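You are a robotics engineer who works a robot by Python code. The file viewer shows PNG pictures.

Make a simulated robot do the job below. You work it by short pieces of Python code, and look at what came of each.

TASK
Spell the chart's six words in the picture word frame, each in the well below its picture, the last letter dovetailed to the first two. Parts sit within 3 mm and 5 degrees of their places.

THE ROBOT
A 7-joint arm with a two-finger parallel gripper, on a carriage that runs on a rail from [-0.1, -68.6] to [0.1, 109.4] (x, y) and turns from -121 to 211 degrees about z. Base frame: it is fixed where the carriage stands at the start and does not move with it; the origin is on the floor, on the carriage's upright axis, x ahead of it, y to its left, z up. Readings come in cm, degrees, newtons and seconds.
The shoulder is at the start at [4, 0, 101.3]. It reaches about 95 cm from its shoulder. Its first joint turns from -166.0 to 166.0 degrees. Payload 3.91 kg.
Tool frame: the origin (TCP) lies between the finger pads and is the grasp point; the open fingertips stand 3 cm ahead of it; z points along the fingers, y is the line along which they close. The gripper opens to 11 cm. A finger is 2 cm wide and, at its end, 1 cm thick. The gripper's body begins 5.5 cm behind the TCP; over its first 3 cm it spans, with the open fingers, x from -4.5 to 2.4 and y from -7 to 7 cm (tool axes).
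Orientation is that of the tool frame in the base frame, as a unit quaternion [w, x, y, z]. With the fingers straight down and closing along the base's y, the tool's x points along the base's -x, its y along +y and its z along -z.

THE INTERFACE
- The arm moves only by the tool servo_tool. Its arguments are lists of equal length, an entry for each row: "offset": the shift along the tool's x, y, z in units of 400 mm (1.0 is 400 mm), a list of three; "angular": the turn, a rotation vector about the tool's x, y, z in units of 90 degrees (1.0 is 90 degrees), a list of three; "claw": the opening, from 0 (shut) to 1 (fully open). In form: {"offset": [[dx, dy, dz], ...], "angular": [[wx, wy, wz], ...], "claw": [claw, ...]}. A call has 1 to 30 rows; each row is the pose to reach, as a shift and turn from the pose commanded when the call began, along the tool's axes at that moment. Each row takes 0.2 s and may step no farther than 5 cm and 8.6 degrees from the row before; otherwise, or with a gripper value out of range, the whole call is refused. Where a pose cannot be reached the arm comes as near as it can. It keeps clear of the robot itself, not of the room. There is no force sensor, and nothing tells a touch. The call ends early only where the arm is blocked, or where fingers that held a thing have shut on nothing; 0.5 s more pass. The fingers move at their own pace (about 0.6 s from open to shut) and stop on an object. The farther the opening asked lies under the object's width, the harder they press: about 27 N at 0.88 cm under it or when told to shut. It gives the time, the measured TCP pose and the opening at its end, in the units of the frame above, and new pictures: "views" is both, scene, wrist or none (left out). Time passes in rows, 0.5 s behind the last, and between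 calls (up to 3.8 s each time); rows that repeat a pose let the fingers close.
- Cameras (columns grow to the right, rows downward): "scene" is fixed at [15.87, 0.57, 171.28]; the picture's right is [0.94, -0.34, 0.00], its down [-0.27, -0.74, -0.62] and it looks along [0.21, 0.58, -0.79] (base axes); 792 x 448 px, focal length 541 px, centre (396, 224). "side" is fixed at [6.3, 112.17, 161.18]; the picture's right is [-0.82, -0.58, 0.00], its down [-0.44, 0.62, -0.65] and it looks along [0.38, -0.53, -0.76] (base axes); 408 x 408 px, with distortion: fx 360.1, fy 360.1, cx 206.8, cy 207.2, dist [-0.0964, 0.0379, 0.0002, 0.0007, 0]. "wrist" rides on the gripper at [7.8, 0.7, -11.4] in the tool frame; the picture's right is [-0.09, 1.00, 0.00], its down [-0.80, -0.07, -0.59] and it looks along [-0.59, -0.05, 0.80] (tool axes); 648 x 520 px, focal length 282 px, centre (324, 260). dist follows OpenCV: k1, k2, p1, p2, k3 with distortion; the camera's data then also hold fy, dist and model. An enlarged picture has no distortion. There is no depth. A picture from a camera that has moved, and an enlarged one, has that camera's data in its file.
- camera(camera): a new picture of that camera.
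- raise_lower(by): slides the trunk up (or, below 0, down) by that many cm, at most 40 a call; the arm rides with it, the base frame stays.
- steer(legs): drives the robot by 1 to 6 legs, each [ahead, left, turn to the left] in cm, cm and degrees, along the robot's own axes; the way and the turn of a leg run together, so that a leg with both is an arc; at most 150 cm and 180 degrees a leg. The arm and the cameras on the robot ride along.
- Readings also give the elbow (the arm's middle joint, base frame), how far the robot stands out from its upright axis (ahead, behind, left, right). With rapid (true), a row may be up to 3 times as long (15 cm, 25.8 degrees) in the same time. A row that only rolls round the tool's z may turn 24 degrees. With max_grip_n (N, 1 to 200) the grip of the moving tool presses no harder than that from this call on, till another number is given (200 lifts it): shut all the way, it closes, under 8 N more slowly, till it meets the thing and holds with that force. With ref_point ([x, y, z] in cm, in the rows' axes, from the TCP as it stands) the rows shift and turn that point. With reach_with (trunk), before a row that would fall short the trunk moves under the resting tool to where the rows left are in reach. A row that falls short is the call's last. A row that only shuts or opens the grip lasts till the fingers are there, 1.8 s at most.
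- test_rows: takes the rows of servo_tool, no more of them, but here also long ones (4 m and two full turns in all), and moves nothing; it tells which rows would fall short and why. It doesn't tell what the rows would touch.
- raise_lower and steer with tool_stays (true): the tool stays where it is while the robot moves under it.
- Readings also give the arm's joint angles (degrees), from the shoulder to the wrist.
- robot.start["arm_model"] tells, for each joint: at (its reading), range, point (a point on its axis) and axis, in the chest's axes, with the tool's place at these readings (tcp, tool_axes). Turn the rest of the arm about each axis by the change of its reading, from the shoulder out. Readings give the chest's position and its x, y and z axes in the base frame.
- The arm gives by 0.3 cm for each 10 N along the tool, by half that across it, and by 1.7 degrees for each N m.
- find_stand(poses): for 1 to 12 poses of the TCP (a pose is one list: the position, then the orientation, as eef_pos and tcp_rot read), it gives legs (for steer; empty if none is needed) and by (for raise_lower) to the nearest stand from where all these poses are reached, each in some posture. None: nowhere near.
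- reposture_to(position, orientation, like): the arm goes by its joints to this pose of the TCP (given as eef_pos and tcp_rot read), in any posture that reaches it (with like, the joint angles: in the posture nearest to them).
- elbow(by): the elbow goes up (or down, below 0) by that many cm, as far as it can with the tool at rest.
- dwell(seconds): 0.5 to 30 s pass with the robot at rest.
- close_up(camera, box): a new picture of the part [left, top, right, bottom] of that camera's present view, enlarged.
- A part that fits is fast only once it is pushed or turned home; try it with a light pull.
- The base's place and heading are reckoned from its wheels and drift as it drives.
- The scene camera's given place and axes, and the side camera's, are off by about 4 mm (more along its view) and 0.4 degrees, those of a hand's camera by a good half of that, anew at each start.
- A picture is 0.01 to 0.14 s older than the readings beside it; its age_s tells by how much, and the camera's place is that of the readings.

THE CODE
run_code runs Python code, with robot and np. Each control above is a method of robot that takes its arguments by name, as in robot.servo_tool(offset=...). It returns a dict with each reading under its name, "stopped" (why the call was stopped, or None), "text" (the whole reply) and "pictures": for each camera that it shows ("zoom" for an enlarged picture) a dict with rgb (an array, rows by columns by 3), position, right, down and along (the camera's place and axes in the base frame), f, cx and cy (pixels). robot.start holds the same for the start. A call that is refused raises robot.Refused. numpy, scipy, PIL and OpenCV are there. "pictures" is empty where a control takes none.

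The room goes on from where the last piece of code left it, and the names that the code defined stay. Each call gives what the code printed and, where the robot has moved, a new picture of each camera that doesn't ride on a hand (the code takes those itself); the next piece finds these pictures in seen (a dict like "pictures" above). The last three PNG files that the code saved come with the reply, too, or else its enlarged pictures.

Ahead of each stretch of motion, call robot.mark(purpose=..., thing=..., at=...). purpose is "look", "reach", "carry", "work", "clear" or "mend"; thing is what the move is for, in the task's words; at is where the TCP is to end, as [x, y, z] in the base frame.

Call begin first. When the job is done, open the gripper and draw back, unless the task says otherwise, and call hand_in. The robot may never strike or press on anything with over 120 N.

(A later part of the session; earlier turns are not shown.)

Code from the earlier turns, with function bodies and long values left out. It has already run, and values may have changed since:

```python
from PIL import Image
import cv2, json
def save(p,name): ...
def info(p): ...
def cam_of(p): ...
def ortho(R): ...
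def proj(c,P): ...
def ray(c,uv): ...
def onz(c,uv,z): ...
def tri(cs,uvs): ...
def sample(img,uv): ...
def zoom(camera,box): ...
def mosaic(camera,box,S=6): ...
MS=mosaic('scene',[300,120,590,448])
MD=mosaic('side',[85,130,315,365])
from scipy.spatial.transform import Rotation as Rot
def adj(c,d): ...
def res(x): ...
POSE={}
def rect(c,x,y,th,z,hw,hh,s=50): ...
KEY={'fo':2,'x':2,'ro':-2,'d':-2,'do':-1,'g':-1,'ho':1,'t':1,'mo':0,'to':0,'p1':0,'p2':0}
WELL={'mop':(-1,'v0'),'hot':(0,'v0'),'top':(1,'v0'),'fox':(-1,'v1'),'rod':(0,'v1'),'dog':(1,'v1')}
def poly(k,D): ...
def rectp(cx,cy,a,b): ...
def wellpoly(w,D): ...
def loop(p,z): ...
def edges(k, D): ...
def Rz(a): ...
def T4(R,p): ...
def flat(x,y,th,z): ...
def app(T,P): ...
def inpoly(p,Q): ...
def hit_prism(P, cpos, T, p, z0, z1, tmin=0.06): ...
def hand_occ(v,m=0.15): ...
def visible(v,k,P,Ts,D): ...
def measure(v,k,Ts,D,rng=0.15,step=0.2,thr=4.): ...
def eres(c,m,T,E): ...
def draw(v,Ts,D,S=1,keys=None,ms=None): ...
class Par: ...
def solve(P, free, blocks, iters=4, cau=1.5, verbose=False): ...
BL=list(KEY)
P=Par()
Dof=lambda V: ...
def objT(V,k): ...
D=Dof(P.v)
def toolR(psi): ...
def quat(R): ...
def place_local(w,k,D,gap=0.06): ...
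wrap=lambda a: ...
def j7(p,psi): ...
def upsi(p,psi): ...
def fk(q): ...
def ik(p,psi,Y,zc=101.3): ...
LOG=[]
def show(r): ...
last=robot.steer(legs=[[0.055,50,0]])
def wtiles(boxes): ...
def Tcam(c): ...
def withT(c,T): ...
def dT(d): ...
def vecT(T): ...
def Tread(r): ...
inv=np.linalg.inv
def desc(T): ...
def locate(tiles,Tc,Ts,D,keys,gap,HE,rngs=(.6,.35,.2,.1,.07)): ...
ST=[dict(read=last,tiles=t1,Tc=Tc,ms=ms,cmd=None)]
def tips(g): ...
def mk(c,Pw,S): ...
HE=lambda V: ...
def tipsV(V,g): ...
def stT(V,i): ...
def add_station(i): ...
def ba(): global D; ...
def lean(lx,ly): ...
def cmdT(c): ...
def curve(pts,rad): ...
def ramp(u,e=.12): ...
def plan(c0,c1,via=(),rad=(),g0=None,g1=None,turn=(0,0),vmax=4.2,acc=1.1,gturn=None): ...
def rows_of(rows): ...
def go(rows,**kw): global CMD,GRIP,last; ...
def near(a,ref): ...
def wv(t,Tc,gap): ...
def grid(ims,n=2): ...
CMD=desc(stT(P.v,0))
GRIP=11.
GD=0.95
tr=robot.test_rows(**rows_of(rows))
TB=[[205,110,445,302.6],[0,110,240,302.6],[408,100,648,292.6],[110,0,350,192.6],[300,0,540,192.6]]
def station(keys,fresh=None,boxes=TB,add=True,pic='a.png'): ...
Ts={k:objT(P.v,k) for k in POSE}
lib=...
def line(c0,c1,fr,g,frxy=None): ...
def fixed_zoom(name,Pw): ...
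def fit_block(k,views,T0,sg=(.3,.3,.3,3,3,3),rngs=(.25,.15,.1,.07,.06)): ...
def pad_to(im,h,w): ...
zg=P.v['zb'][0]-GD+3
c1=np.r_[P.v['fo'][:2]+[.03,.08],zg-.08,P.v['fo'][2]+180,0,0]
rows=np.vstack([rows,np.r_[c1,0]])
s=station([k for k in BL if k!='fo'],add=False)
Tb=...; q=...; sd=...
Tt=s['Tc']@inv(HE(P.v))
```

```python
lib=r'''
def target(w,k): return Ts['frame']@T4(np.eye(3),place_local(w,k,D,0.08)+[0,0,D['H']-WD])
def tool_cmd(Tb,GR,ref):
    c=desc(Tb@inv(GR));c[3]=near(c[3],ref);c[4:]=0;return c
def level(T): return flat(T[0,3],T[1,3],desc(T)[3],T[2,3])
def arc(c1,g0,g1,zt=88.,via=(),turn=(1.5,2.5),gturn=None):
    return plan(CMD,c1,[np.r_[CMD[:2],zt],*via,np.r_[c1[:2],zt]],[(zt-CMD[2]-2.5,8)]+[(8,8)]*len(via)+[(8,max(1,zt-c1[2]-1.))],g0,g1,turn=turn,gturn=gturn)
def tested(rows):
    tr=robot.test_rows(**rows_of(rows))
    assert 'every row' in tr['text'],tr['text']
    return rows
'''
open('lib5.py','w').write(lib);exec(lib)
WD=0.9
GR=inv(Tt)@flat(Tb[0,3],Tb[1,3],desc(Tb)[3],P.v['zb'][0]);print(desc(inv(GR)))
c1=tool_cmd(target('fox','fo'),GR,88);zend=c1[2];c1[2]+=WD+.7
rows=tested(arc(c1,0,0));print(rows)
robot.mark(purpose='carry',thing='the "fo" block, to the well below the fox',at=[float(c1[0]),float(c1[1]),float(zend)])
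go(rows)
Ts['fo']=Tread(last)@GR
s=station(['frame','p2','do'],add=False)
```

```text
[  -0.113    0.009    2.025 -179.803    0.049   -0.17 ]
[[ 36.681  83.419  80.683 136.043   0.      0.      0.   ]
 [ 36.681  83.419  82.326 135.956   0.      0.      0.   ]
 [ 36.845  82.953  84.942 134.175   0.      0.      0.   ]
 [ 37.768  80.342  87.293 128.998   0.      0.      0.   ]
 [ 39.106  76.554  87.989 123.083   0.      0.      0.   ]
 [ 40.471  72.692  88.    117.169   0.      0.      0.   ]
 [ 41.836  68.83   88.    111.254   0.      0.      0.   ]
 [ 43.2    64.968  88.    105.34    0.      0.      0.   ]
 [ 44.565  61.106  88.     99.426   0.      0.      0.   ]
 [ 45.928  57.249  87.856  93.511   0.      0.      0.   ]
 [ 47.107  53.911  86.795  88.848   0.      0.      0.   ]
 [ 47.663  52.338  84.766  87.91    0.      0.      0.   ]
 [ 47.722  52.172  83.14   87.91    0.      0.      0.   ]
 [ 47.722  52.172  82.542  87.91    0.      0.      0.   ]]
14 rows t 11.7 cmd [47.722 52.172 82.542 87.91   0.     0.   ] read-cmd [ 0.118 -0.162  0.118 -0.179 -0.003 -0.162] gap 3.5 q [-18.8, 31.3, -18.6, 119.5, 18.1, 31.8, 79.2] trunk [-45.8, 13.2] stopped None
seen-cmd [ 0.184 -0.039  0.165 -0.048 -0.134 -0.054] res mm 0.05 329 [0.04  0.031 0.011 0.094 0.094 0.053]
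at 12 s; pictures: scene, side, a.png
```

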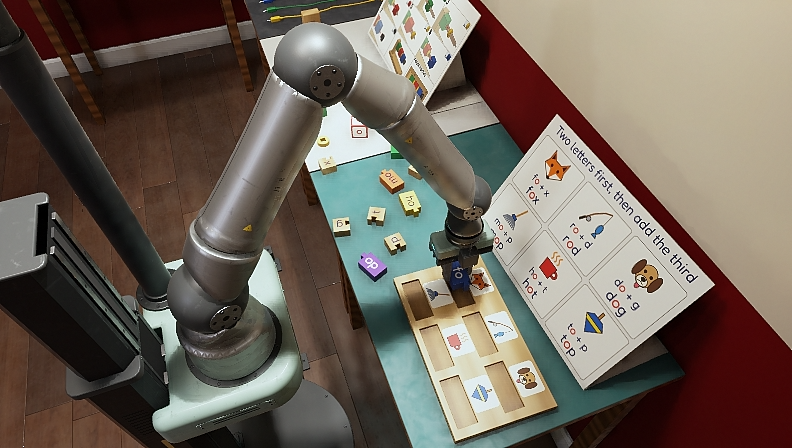

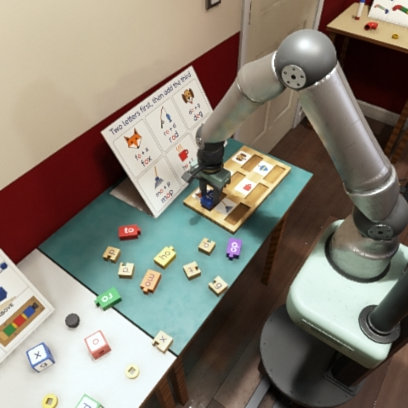

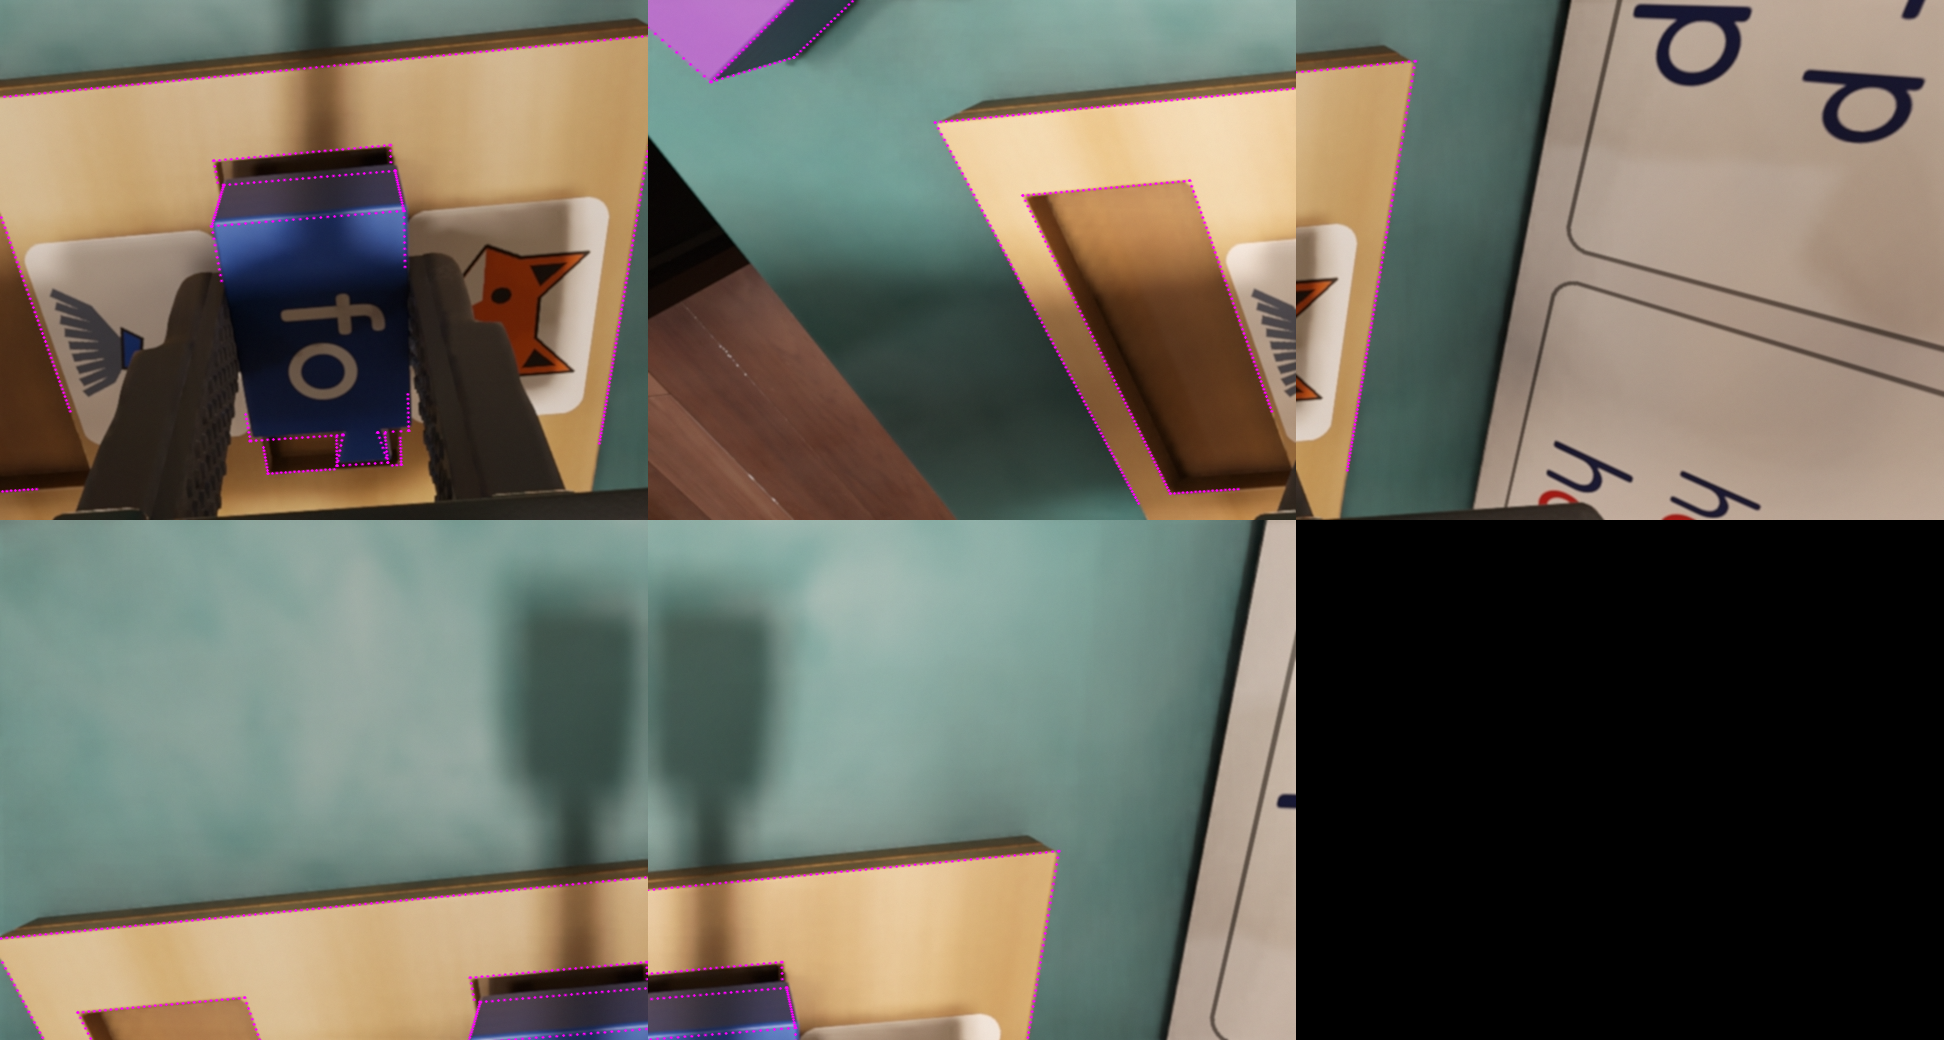

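```python
lib=r'''
def held(k,s,GR,goal,pic='b.png'):
    g=last['finger_gap'];Tt=s['Tc']@inv(HE(P.v));T0=Tt@GR
    vs=[wv(s['tiles'][0],s['Tc'],g),fixed_zoom('scene',T0[:3,3]-[0,0,1]),fixed_zoom('side',T0[:3,3]-[0,0,1])]
    Tb,sd,q=fit_block(k,vs,T0,sg=(.2,.2,.2,.5,1,1),rngs=(.15,.1,.07,.06));Ts[k]=Tb
    print(k,'by grip   ',vecT(inv(goal)@T0));print(k,'by fitting',vecT(inv(goal)@Tb),'sd',sd,q)
    print('  bottom centre',app(inv(goal)@Tb,np.array([0,0,-D['H']]))[:2],'tool in block',desc(inv(Tb)@Tt))
    if pic: Image.fromarray(np.hstack([pad_to(draw(vs[0],Ts,D,1.5)[:,150:-150],780,672),pad_to(draw(vs[1],Ts,D,2)[:,400:-400],780,682),pad_to(draw(vs[2],Ts,D,2),780,780)])).save(pic)
    return Tb,T0,vs
'''
open('lib6.py','w').write(lib);exec(lib)
ST.append(s);add_station(2);ba()
for k in POSE:
    if k!='fo': Ts[k]=objT(P.v,k)
s['Tc']=stT(P.v,2)@HE(P.v)
Tb,T0,vs=held('fo',s,GR,target('fox','fo'))
# well depth: brightness down the near wall of the mop well
c=withT(s['tiles'][1],s['Tc']);wp=wellpoly('mop',D)
dz=np.arange(-.2,1.8,.01);uu=np.linspace(wp[0,0]+.3,wp[1,0]-.3,600)
G=np.array([[(u,wp[0,1],-z) for u in uu] for z in dz]);im1=sample(c['img'],proj(c,app(Ts['frame'],G.reshape(-1,3))).reshape(len(dz),-1,2))
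c=adj(MS,P.v['scene']);G=np.array([[(wp[0,0],v,-z) for v in np.linspace(wp[0,1],wp[2,1],600)] for z in dz]);im2=sample(c['img'],proj(c,app(Ts['frame'],G.reshape(-1,3))).reshape(len(dz),-1,2))
c=adj(MD,P.v['side']);G=np.array([[(-D['FW']/2,v,-z) for v in np.linspace(-9,9,600)] for z in dz]);im3=sample(c['img'],proj(c,app(Ts['frame'],G.reshape(-1,3))).reshape(len(dz),-1,2))
im=(255*(np.hstack([im1,im2,im3])/255)**.5).astype(np.uint8);im[20::50,::8]=(0,255,255);Image.fromarray(im).resize((1800,600)).save('a.png')
```

```text
scene [-0.013 -0.252 -0.026  0.278  0.029 -0.229] [0.099 0.111 0.137 0.02  0.021 0.069]
side [ 0.215 -0.341 -0.515  0.152  0.109  0.181] [0.093 0.095 0.123 0.019 0.024 0.069]
he [-0.014 -0.142  0.013  0.085 -0.079  0.13 ] [0.022 0.03  0.054 0.064 0.066 0.052]
pad [0.967 2.991 0.056] [0.008 0.039 0.018]
frame [ 44.971  39.528 -92.331] [0.046 0.053 0.069]
zf [77.698] [0.066]
zb [78.121] [0.066]
DW [3.568] [0.006]
DH [2.126] [0.005]
Dww [3.793] [0.007]
Dwl [9.004] [0.015]
st 0 [-0.011 -0.04  -0.007  0.031  0.111  0.053]
st 1 [-0.069 -0.013 -0.003  0.092  0.01  -0.007]
st 2 [ 0.089  0.014 -0.044  0.08   0.109 -0.108]
fo by grip    [ 0.039  0.18   1.755  0.093 -0.004 -0.027]
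fo by fitting [0.025 0.2   1.805 0.451 0.642 0.113] sd [0.004 0.005 0.007 0.222 0.158 0.089] [('wrist', 159, 0.15), ('scene', 161, 0.12), ('side', 125, 0.12)]
  bottom centre [0.002 0.217] tool in block [  -0.121    0.001    1.973 -179.94     0.695   -0.528]
at 12 s; pictures: a.png
```

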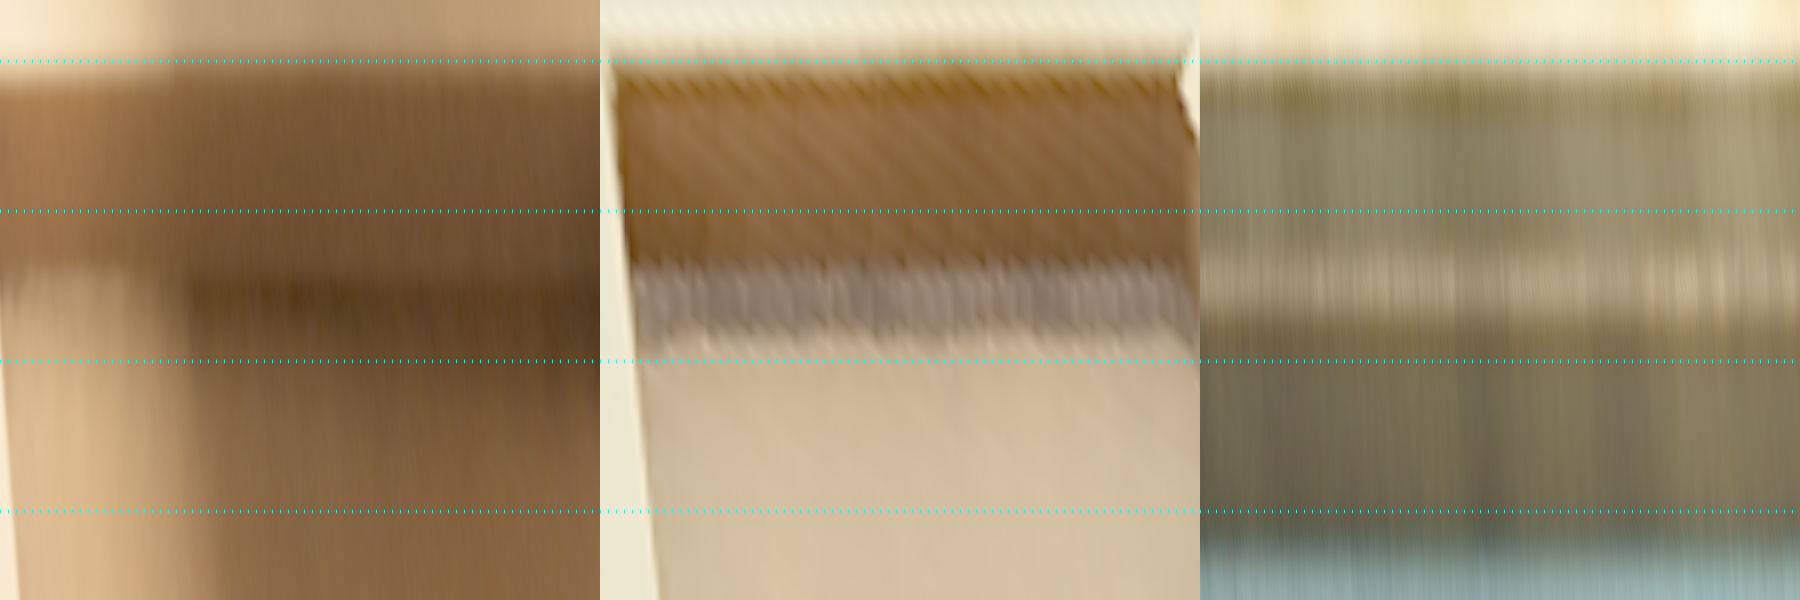

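```python
WD=0.68
def correction(Tb,goal):
    # shift of the command that brings the block's middle over its place
    m=np.array([0,0,-D['H']/2]);d=app(goal,m)-app(Tb,m)
    return np.r_[d,wrap(desc(goal)[3]-desc(Tb)[3]),0,0]
goal=target('fox','fo');d=correction(Tb,goal);print(d)
c1=CMD+d;c1[2]+=WD+.2
go(line(CMD,c1,[.5,1],0,[.8,1]))
Ts['fo']=Tread(last)@GR
s=station(['frame','p2','do'],add=False,pic=None)
Tb,T0,vs=held('fo',s,GR,goal)
```

```text
[-0.207  0.022 -1.585 -0.115  0.     0.   ]
2 rows t 12.3 cmd [47.514 52.194 81.836 87.794  0.     0.   ] read-cmd [-0.054 -0.064  0.074 -0.063 -0.003 -0.162] gap 3.5 q [-18.6, 31.9, -18.1, 120.1, 18.7, 30.6, 78.9] trunk [-45.8, 13.2] stopped None
seen-cmd [ 0.076  0.031  0.107  0.02  -0.215 -0.084] res mm 0.05 310 [0.04  0.035 0.011 0.114 0.097 0.054]
fo by grip    [-0.076 -0.097  0.775 -0.041 -0.044 -0.052]
fo by fitting [-0.099 -0.101  0.807  0.056  0.597 -0.191] sd [0.005 0.005 0.008 0.234 0.166 0.09 ] [('wrist', 162, 0.17), ('scene', 143, 0.15), ('side', 125, 0.21)]
  bottom centre [-0.121 -0.099] tool in block [  -0.112    0.016    1.991 -179.664    0.691   -0.266]
at 12 s; pictures: scene, side
```

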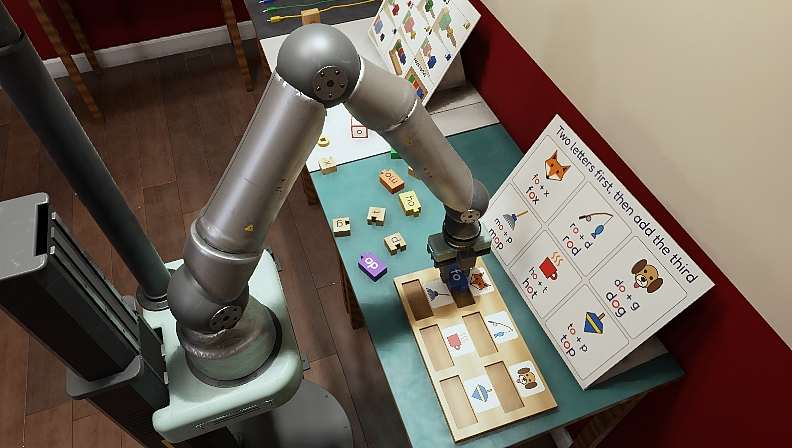

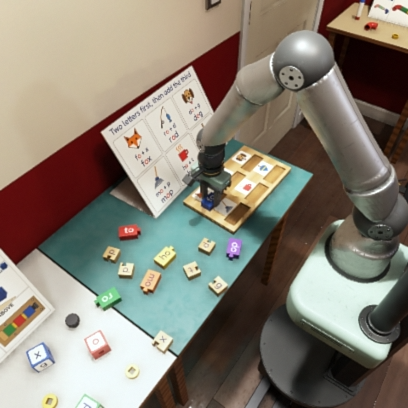

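```python
d=correction(Tb,goal);d[3]*=.5;print(d)
c1=CMD+d;c1[2]+=.03
go(line(CMD,c1,[.02,.2,.6,1],0,[1,1,1,1]))
Ts['fo']=Tread(last)@GR
s=station(['frame','p2','do'],add=False,pic=None)
Tb,T0,vs=held('fo',s,GR,goal,pic='h1.png')
```

```text
[ 0.096 -0.114 -0.807  0.095  0.     0.   ]
4 rows t 13.4 cmd [47.61  52.08  81.059 87.889  0.     0.   ] read-cmd [-0.01  -0.11   0.091 -0.158 -0.003 -0.162] gap 3.5 q [-17.8, 33.0, -17.5, 120.0, 19.2, 29.6, 78.2] trunk [-45.8, 13.2] stopped None
seen-cmd [ 0.032 -0.037  0.04  -0.109 -0.228 -0.035] res mm 0.05 280 [0.043 0.037 0.012 0.125 0.107 0.06 ]
fo by grip    [ 0.102 -0.039 -0.07  -0.056  0.005 -0.085]
fo by fitting [ 0.092 -0.038 -0.029  0.216  0.388 -0.027] sd [0.006 0.005 0.009 0.285 0.182 0.099] [('wrist', 125, 0.08), ('scene', 98, 0.1), ('side', 74, 0.09)]
  bottom centre [ 0.078 -0.03 ] tool in block [  -0.116    0.017    1.983 -179.86     0.432   -0.442]
at 13 s; pictures: scene, side
```

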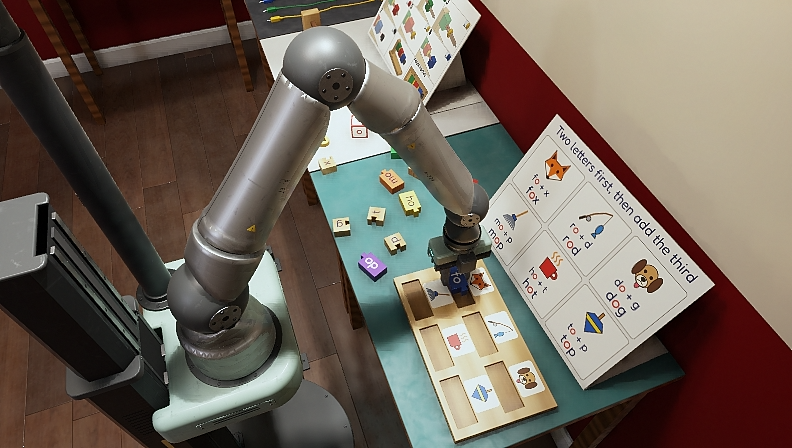

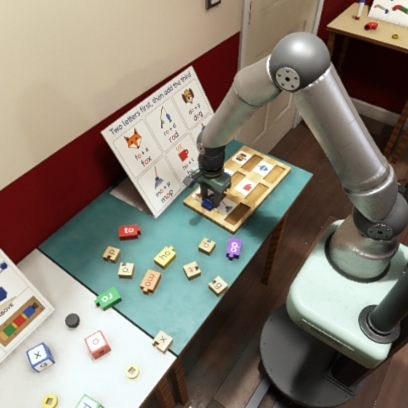

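```python
c1=CMD+np.array([.03,.11,-.1,0,0,0])
go(line(CMD,c1,[1],0))
Ts['fo']=Tread(last)@GR
s=station(['frame','p2','do'],add=False,pic=None)
Tb,T0,vs=held('fo',s,GR,goal,pic=None)
def hpic(vs): return np.hstack([pad_to(draw(vs[0],Ts,D,1.5)[:,150:-150],780,672),pad_to(draw(vs[1],Ts,D,2)[:,400:-400],780,682),pad_to(draw(vs[2],Ts,D,2)[:,80:-80],780,630)])
Image.fromarray(hpic(vs)).save('b.png')
```

```text
1 rows t 13.8 cmd [47.64  52.19  80.959 87.889  0.     0.   ] read-cmd [ 0.01  -0.16   0.181 -0.158 -0.086 -0.241] gap 3.5 q [-18.2, 33.2, -17.7, 119.9, 19.1, 29.7, 78.5] trunk [-45.8, 13.2] stopped None
seen-cmd [ 0.046 -0.047  0.127 -0.12  -0.271 -0.147] res mm 0.05 277 [0.043 0.036 0.012 0.122 0.108 0.06 ]
fo by grip    [ 0.005  0.    -0.082 -0.095 -0.109 -0.097]
fo by fitting [ 0.019 -0.012 -0.064  0.243  0.497 -0.05 ] sd [0.006 0.005 0.009 0.291 0.186 0.104] [('wrist', 124, 0.13), ('scene', 97, 0.15), ('side', 74, 0.11)]
  bottom centre [ 0.    -0.003] tool in block [  -0.148    0.032    2.004 -179.848    0.655   -0.508]
at 14 s; pictures: scene, side, b.png
```

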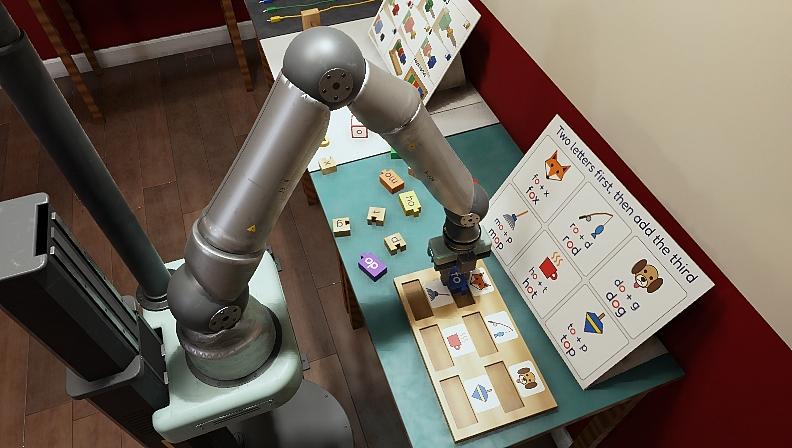

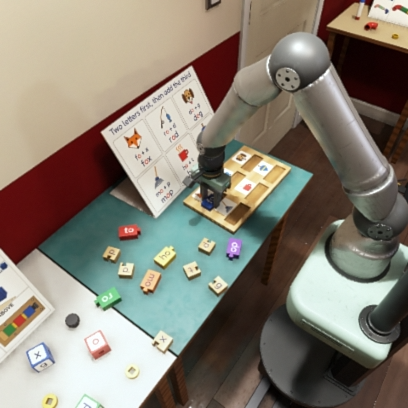

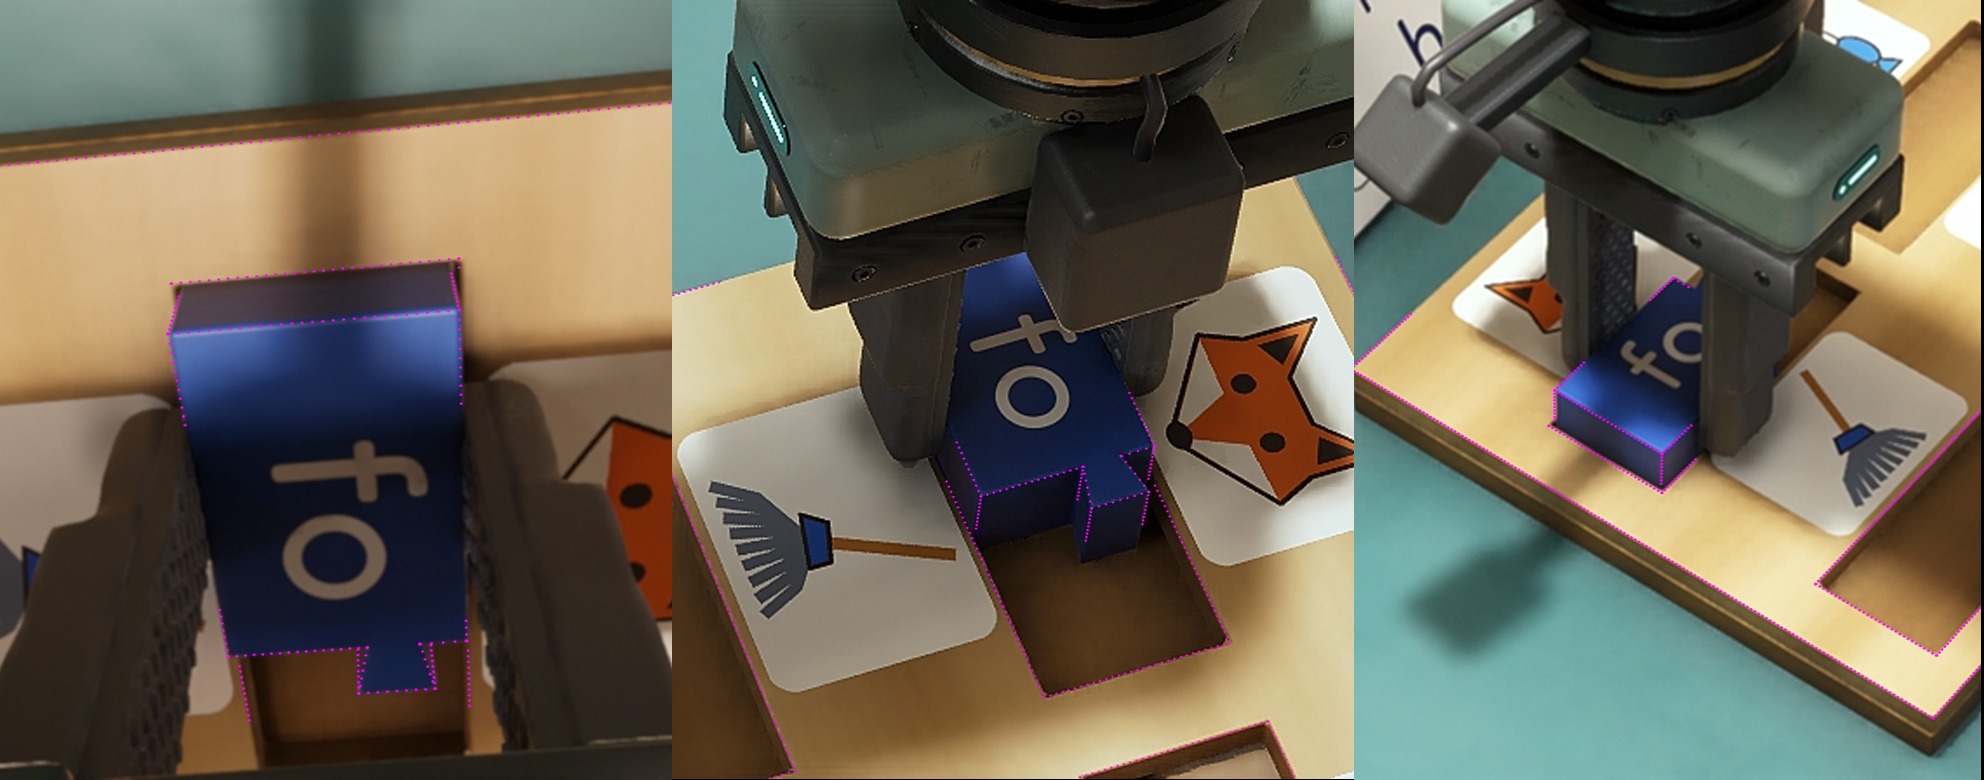

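```python
lib=r'''
def arc(c1,g0,g1,zt=88.,via=(),turn=(1.5,2.5),gturn=None,up=2.5,down=1.):
    return plan(CMD,c1,[np.r_[CMD[:2],zt],*via,np.r_[c1[:2],zt]],[(zt-CMD[2]-up,8)]+[(8,8)]*len(via)+[(8,max(1,zt-c1[2]-down))],g0,g1,turn=turn,gturn=gturn)
NAME=lambda k:'the "%s" block'%k.rstrip('12')
fl=lambda a:[round(float(x),2) for x in a]
OPEN=5.6
def release(k):
    robot.mark(purpose='clear',thing=NAME(k),at=fl(CMD[:3]))
    go([np.r_[CMD,OPEN]])
def reach_rows(k,side,**kw):
    psi=upsi(P.v[k],P.v[k][2]+(180 if side=='L' else 0))
    c1=np.r_[P.v[k][:2],P.v['zb'][0]-GD+3-.1,psi,0,0]
    return np.vstack([arc(c1,OPEN,OPEN,down=2.5,turn=(2,3),**kw),np.r_[c1,0]])
def pick(k,rows):
    robot.mark(purpose='reach',thing=NAME(k),at=fl(rows[-1,:3]));go(rows,max_grip_n=16)
def grip_of(k,pic='a.png'):
    # the block still lies flat on the table; the hand's pose comes from the other things in view and from the readings
    g=last['finger_gap'];H=HE(P.v);t=wtiles(TB);T0=Tread(last);Tb0=Ts[k].copy();E={j:edges(j,D) for j in Ts}
    fx=[fixed_zoom('scene',Tb0[:3,3]),fixed_zoom('side',Tb0[:3,3])]
    Q=Par();Q.add('t',np.zeros(6),[.07,.07,.07,.12,.12,.12]);Q.add('b',np.zeros(3),[.3,.3,3])
    Tbf=lambda V:Tb0@flat(*V['b'],0)
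    for rng in(.3,.2,.1,.07):
        Ts[k]=Tbf(Q.v);bl=[];Tc=T0@dT(Q.v['t'])@H;sg=max(.02,rng/4)
        for x in t:
            for j in Ts:
                m=measure(wv(x,Tc,g),j,Ts,D,rng,thr=2.5)
                if m is not None: bl.append((lambda V,x=x,j=j,m=m:eres(withT(x,T0@dT(V['t'])@H),m,Tbf(V) if j==k else Ts[j],E[j])/sg,['t','b'],True,.15))
        for v in fx:
            m=measure(v,k,Ts,D,rng,step=.12)
            if m is not None: bl.append((lambda V,v=v,m=m:eres(v['cam'],m,Tbf(V),E[k])/sg,['b'],True,.15))
        solve(Q,['t','b'],bl,3)
    Ts[k]=Tbf(Q.v);Tt=T0@dT(Q.v['t']);d=desc(Tt)-CMD;d[3]=wrap(d[3])
    print('block moved',Q.v['b'],'seen-cmd',d,'tool in block',desc(inv(Ts[k])@Tt),'res',round(float(np.median(abs(np.concatenate([b[0](Q.v) for b in bl]))))*.2,2))
    if pic: Image.fromarray(hpic([wv(t[0],Tt@H,g)]+fx)).save(pic)
    return inv(Tt)@Ts[k]
def placed(w,k):
    goal=target(w,k);vs=[fixed_zoom('scene',goal[:3,3]),fixed_zoom('side',goal[:3,3])]
    Tb,sd,q=fit_block(k,vs,level(Ts[k]),sg=(.2,.2,.2,.3,.3,2),rngs=(.2,.12,.08,.07));Ts[k]=Tb
    print(k,'lies at',vecT(inv(goal)@Tb),sd,q);return vs
'''
open('lib7.py','w').write(lib);exec(lib)
WD=0.74;GD=1.05
rows=tested(reach_rows('x','L'));print(rows)
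release('fo');pick('x',rows);GR=grip_of('x');vs=placed('fox','fo')
```

```text
[[47.64  52.19  81.568 87.889  0.     0.     5.6  ]
 [47.64  52.19  83.218 87.89   0.     0.     5.6  ]
 [47.394 52.856 85.762 87.961  0.     0.     5.6  ]
 [46.295 55.827 87.581 88.249  0.     0.     5.6  ]
 [44.886 59.637 88.    88.643  0.     0.     5.6  ]
 [43.467 63.475 88.    89.038  0.     0.     5.6  ]
 [42.047 67.314 88.    89.432  0.     0.     5.6  ]
 [40.628 71.153 88.    89.827  0.     0.     5.6  ]
 [39.208 74.991 88.    90.221  0.     0.     5.6  ]
 [37.789 78.83  88.    90.616  0.     0.     5.6  ]
 [36.369 82.669 88.    91.01   0.     0.     5.6  ]
 [34.949 86.507 87.986 91.405  0.     0.     5.6  ]
 [33.559 90.266 87.257 91.799  0.     0.     5.6  ]
 [32.613 92.824 84.855 92.031  0.     0.     5.6  ]
 [32.446 93.278 82.229 92.062  0.     0.     5.6  ]
 [32.446 93.278 80.579 92.062  0.     0.     5.6  ]
 [32.446 93.278 79.971 92.062  0.     0.     5.6  ]
 [32.446 93.278 79.971 92.062  0.     0.     0.   ]]
1 rows t 14.4 cmd [47.64  52.19  80.959 87.889  0.     0.   ] read-cmd [-0.     0.01  -0.119  0.004 -0.003 -0.162] gap 5.6 q [-17.9, 33.3, -17.4, 119.9, 19.3, 29.5, 78.2] trunk [-45.8, 13.2] stopped None
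18 rows t 19.1 cmd [32.446 93.278 79.971 92.062  0.     0.   ] read-cmd [-0.156 -0.128  0.149  0.044 -0.083  0.08 ] gap 3.51 q [-67.1, 41.5, -13.1, 103.5, 14.6, 36.7, 133.1] trunk [-45.8, 13.2] stopped None
block moved [ 0.002 -0.146  0.238] seen-cmd [-0.145 -0.096  0.095  0.132 -0.131  0.063] tool in block [  0.089  -0.003   1.945 179.894  -0.068  -0.128] res 0.09
fo lies at [-0.053 -0.002  0.039 -0.247 -0.17  -0.142] [0.005 0.005 0.008 0.208 0.147 0.108] [('scene', 199, 0.06), ('side', 143, 0.12)]
at 19 s; pictures: scene, side, a.png
```

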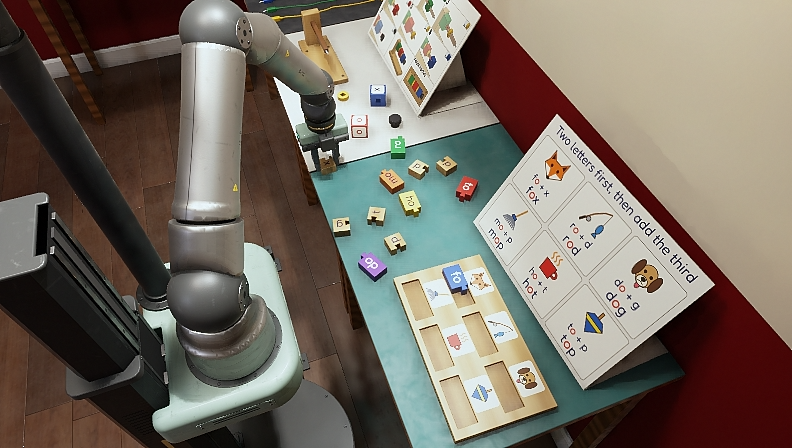

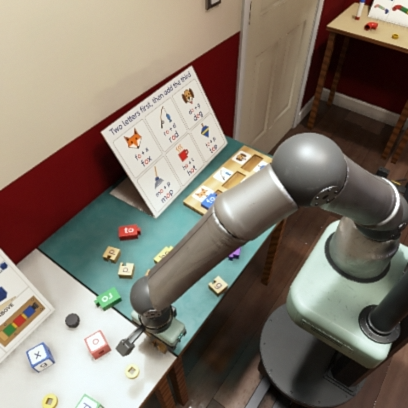

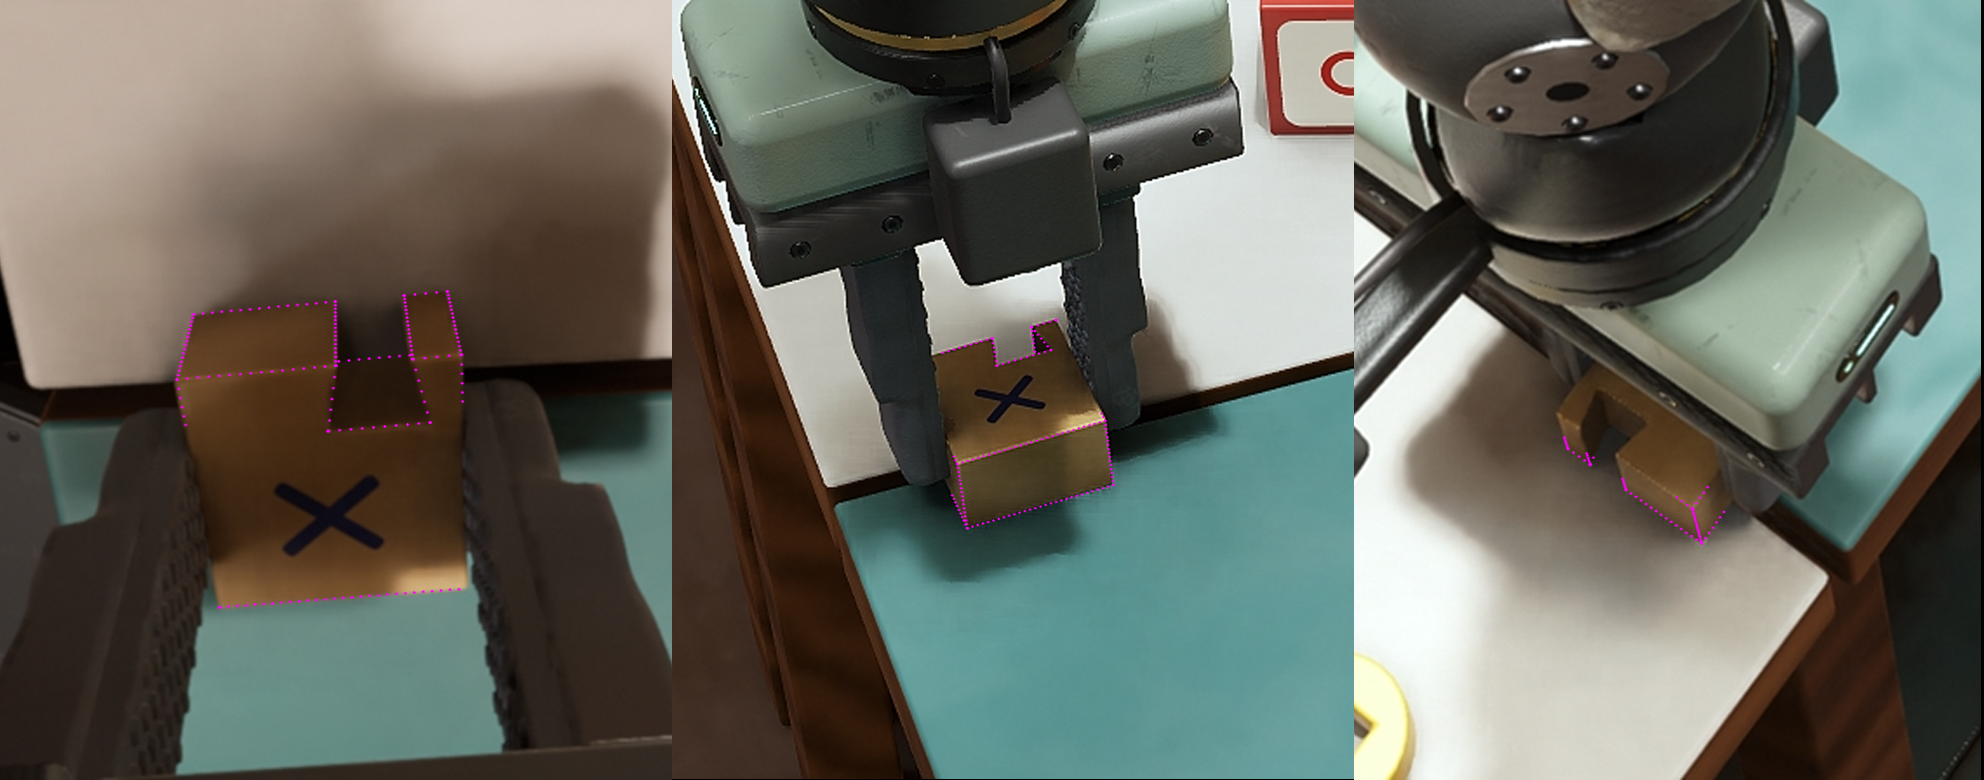

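```python
lib=r'''
def mate(w,a,k):
    # place of the last letter, from where the first block really lies
    F=Ts['frame'];A=inv(F)@level(Ts[a]);o=KEY[k]*D['key'];root=app(A,np.array([D['L1']/2,o,0]));tab=app(A,np.array([D['L1']/2+.45,o,0]))
    slack=WELL[w][0]*D['px']+D['wl']/2-root[0]-D['L2'];g=float(np.clip(slack/2,0.02,.10));yaw=desc(A)[3]*.7
    T=flat(root[0]+g,tab[1],yaw,D['H']-WD)@flat(D['L2']/2,-o,0,0);print('slack',round(slack,3),'mate vs nominal',vecT(inv(target(w,k))@F@T))
    return F@T
def look(k,goal,pic='b.png',add=False):
    global s,Tb,T0,vs
    Ts[k]=Tread(last)@GR
    keys=[j for j in Ts if j!=k]
    s=station(keys,fresh=[j for j in keys if j not in DONE],add=add,pic=None)
    Tb,T0,vs=held(k,s,GR,goal,pic=None)
    if pic: Image.fromarray(hpic(vs)).save(pic)
def carry(w,k,goal,h,ref,**kw):
    c1=tool_cmd(goal,GR,ref);zend=c1[2];c1[2]+=h;c1[:2]-=BIAS
    rows=tested(arc(c1,0,0,**kw))
    robot.mark(purpose='carry',thing=NAME(k)+', to the well of "%s"'%w,at=fl([c1[0],c1[1],zend]))
    go(rows)
'''
open('lib8.py','w').write(lib);exec(lib)
WD=0.71;DONE=['fo'];BIAS=np.array([.07,-.04])
goal=mate('fox','fo','x')
carry('fox','x',goal,D['H']+.4,88)
look('x',goal)
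```

```text
slack 0.23 mate vs nominal [-0.033 -0.012 -0.     0.     0.    -0.099]
18 rows t 20.7 cmd [47.401 47.577 83.585 87.463  0.     0.   ] read-cmd [-12.961  39.943   4.285   3.833  -0.084   0.242] gap 1.17 q [-64.5, 29.6, -16.5, 109.6, 12.1, 42.3, 129.6] trunk [-45.8, 13.2] stopped stopped in row 5: the held thing left the tool; the commanded pose is now the measured one
Traceback (most recent call last):
  File "code26", line 25, in <module>
    carry('fox','x',goal,D['H']+.4,88)
    ~~~~~^^^^^^^^^^^^^^^^^^^^^^^^^^^^^
RuntimeError: t: 20.7
eef_pos: [34.44, 87.52, 87.87]
tcp_rot: [-0.002, 0.699, 0.715, 0.001]
finger_gap: 1.17
joint angles: [-64.5, 29.6, -16.5, 109.6, 12.1, 42.3, 129.6]
elbow: [14.2, 68.95, 132.44]
joints allow a turn about the tool's z of: [80.0, -360.0]
trunk travel left (down, up): [-45.8, 13.2]
robot x, y, heading: [-0.35, 49.83, -0.0]
stands out: [40.2, 20.9, 80.6, 139.4]
chest position: [0.13, 49.75, 101.23]
chest axes: [[1.0, -0.0032, 0.0], [0.0032, 1.0, 0.0002], [0.0, -0.0002, 1.0]]
stopped in row 5: the held thing left the tool; the commanded pose is now the measured one
at 21 s; pictures: scene, side
```

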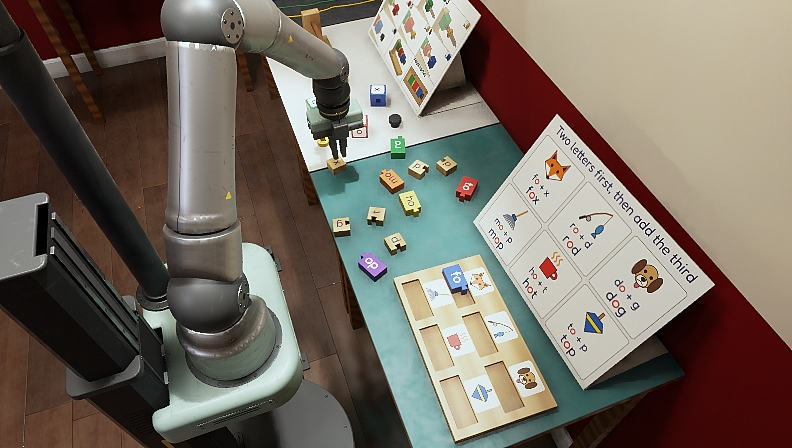

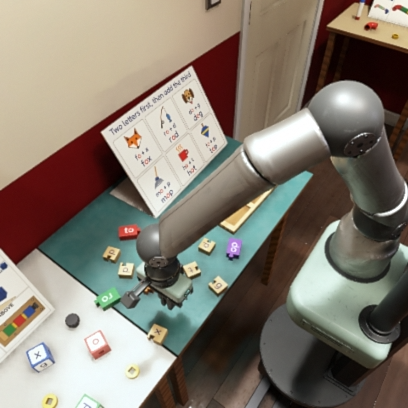

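```python
CMD=desc(Tread(last));CMD[3]=near(CMD[3],90);print(CMD)
a=fixed_zoom('scene',np.array([34,91,79.]));b=fixed_zoom('side',np.array([34,91,79.]))
Image.fromarray(np.hstack([pad_to(a['cam']['img'][:,170:-170],900,900),pad_to(b['cam']['img'],900,900)])).save('a.png')
w=robot.camera(camera='wrist')['pictures']['wrist'];Image.fromarray(np.hstack([w['rgb'],zoom('wrist',TB[0])['img']])).save('b.png');print(w['age_s'])
```

```text
[34.44  87.52  87.87  91.296 -0.084  0.242]
0.033
at 21 s; pictures: a.png, b.png
```

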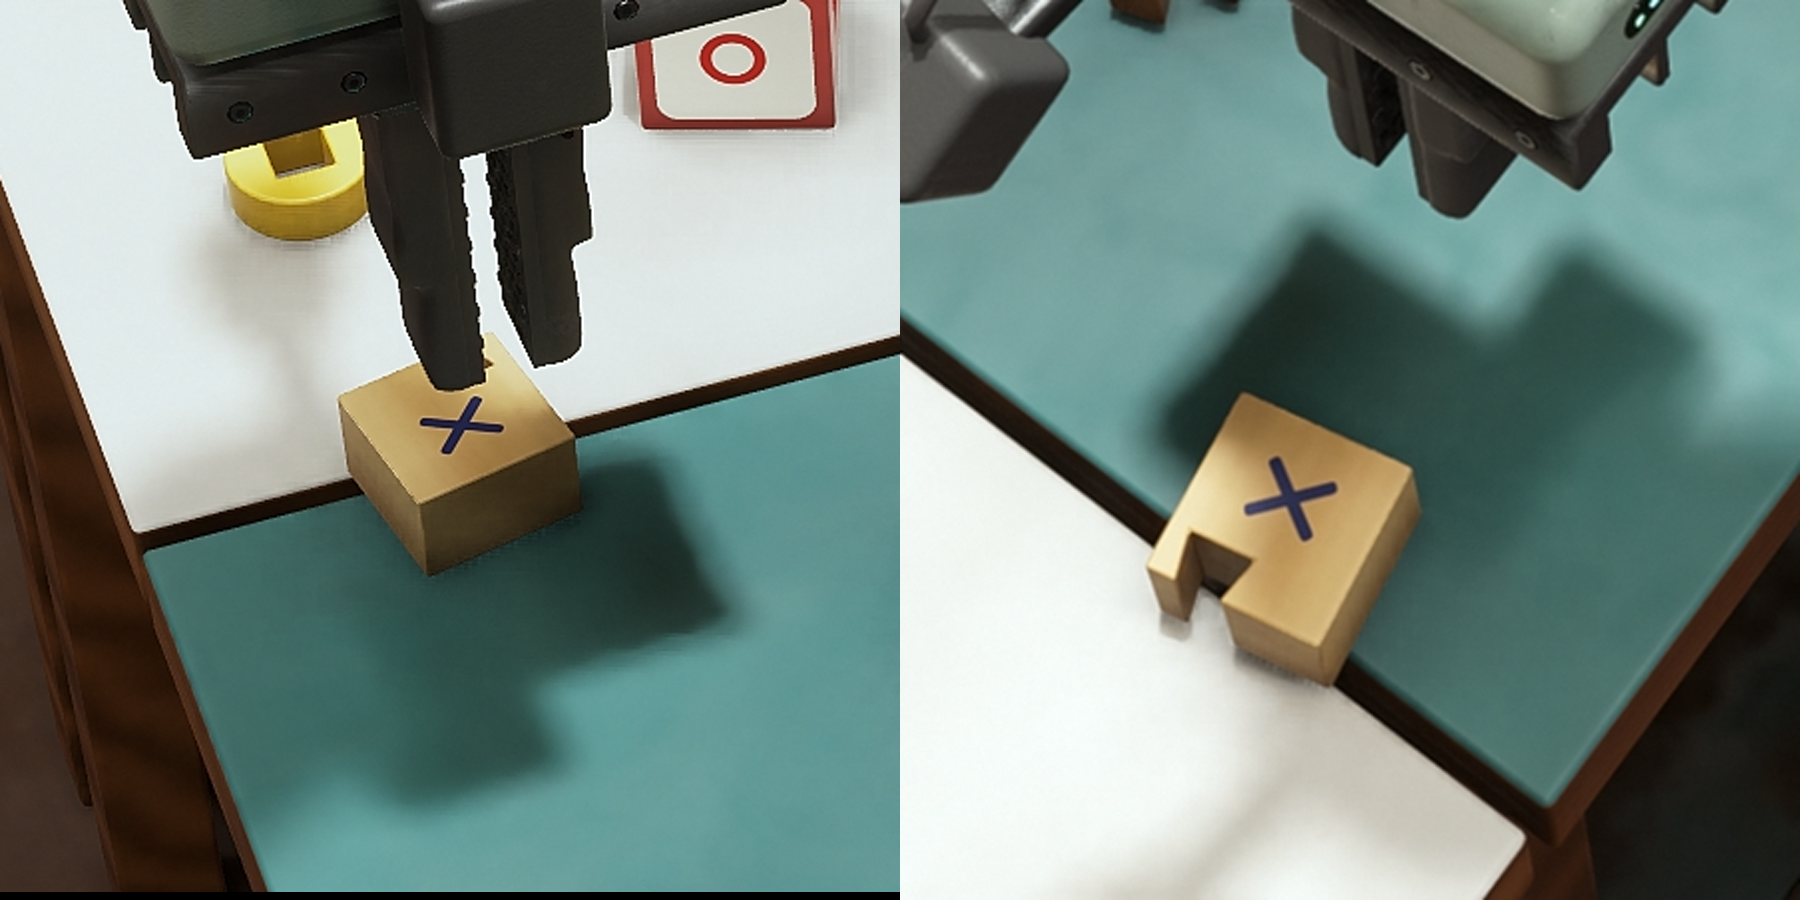

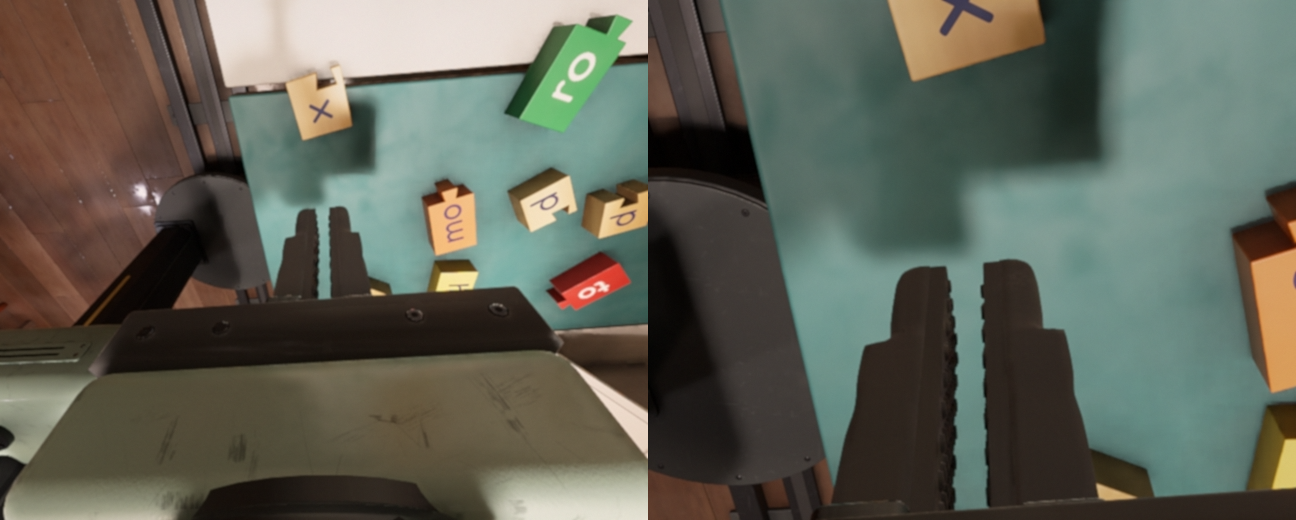

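```python
pp=onz(b['cam'],np.array([(1147-900,566),(1318-900,645),(1412-900,468),(1243-900,392)])*408/900,P.v['zb'][0]);c=pp.mean(0);u=pp[2]+pp[3]-pp[0]-pp[1]
Ts['x']=flat(c[0],c[1],np.degrees(np.arctan2(u[1],u[0])),P.v['zb'][0]);DONE=['fo','x']
s=station([k for k in Ts if k not in DONE],pic=None);ba()
for k in POSE:
    if k not in DONE: Ts[k]=objT(P.v,k)
s['Tc']=stT(P.v,len(ST)-1)@HE(P.v);print(desc(stT(P.v,len(ST)-1)))
a=fixed_zoom('scene',c);b=fixed_zoom('side',c)
vs=[wv(s['tiles'][3],s['Tc'],1.2),a,b]
Tb,sd,q=fit_block('x',vs,Ts['x'],sg=(.3,.3,.3,1,1,3));print(vecT(Tb),sd,q,P.v['x']);Ts['x']=level(Tb)
Image.fromarray(hpic(vs)).save('a.png')
```

```text
seen-cmd [-0.013  0.029  0.101 -0.029 -0.009 -0.185] res mm 0.12 795 [0.016 0.025 0.021 0.053 0.04  0.027]
scene [-0.032 -0.252 -0.025  0.274  0.024 -0.239] [0.093 0.104 0.125 0.02  0.02  0.062]
side [ 0.217 -0.327 -0.517  0.155  0.107  0.173] [0.079 0.079 0.113 0.019 0.023 0.062]
he [-0.013 -0.154  0.012  0.042 -0.082  0.137] [0.019 0.029 0.053 0.054 0.058 0.049]
pad [0.967 2.991 0.056] [0.008 0.039 0.017]
frame [ 44.974  39.525 -92.34 ] [0.045 0.052 0.062]
zf [77.678] [0.062]
zb [78.1] [0.062]
DW [3.569] [0.005]
DH [2.127] [0.005]
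Dww [3.794] [0.006]
Dwl [9.006] [0.014]
st 0 [-0.013 -0.038  0.005  0.031  0.144  0.055]
st 1 [-0.068 -0.003  0.016  0.089  0.023 -0.001]
st 2 [ 0.09   0.019 -0.028  0.075  0.124 -0.107]
st 3 [ 0.017 -0.01  -0.073 -0.028 -0.079  0.011]
[34.43  87.536 87.943 91.286 -0.054  0.164]
[ 34.541  92.616  78.104   0.463   0.098 -78.569] [0.004 0.004 0.007 0.183 0.18  0.12 ] [('wrist', 128, 0.1), ('scene', 188, 0.07), ('side', 252, 0.08)] [ 32.454  93.287 -87.944]
at 21 s; pictures: a.png
```

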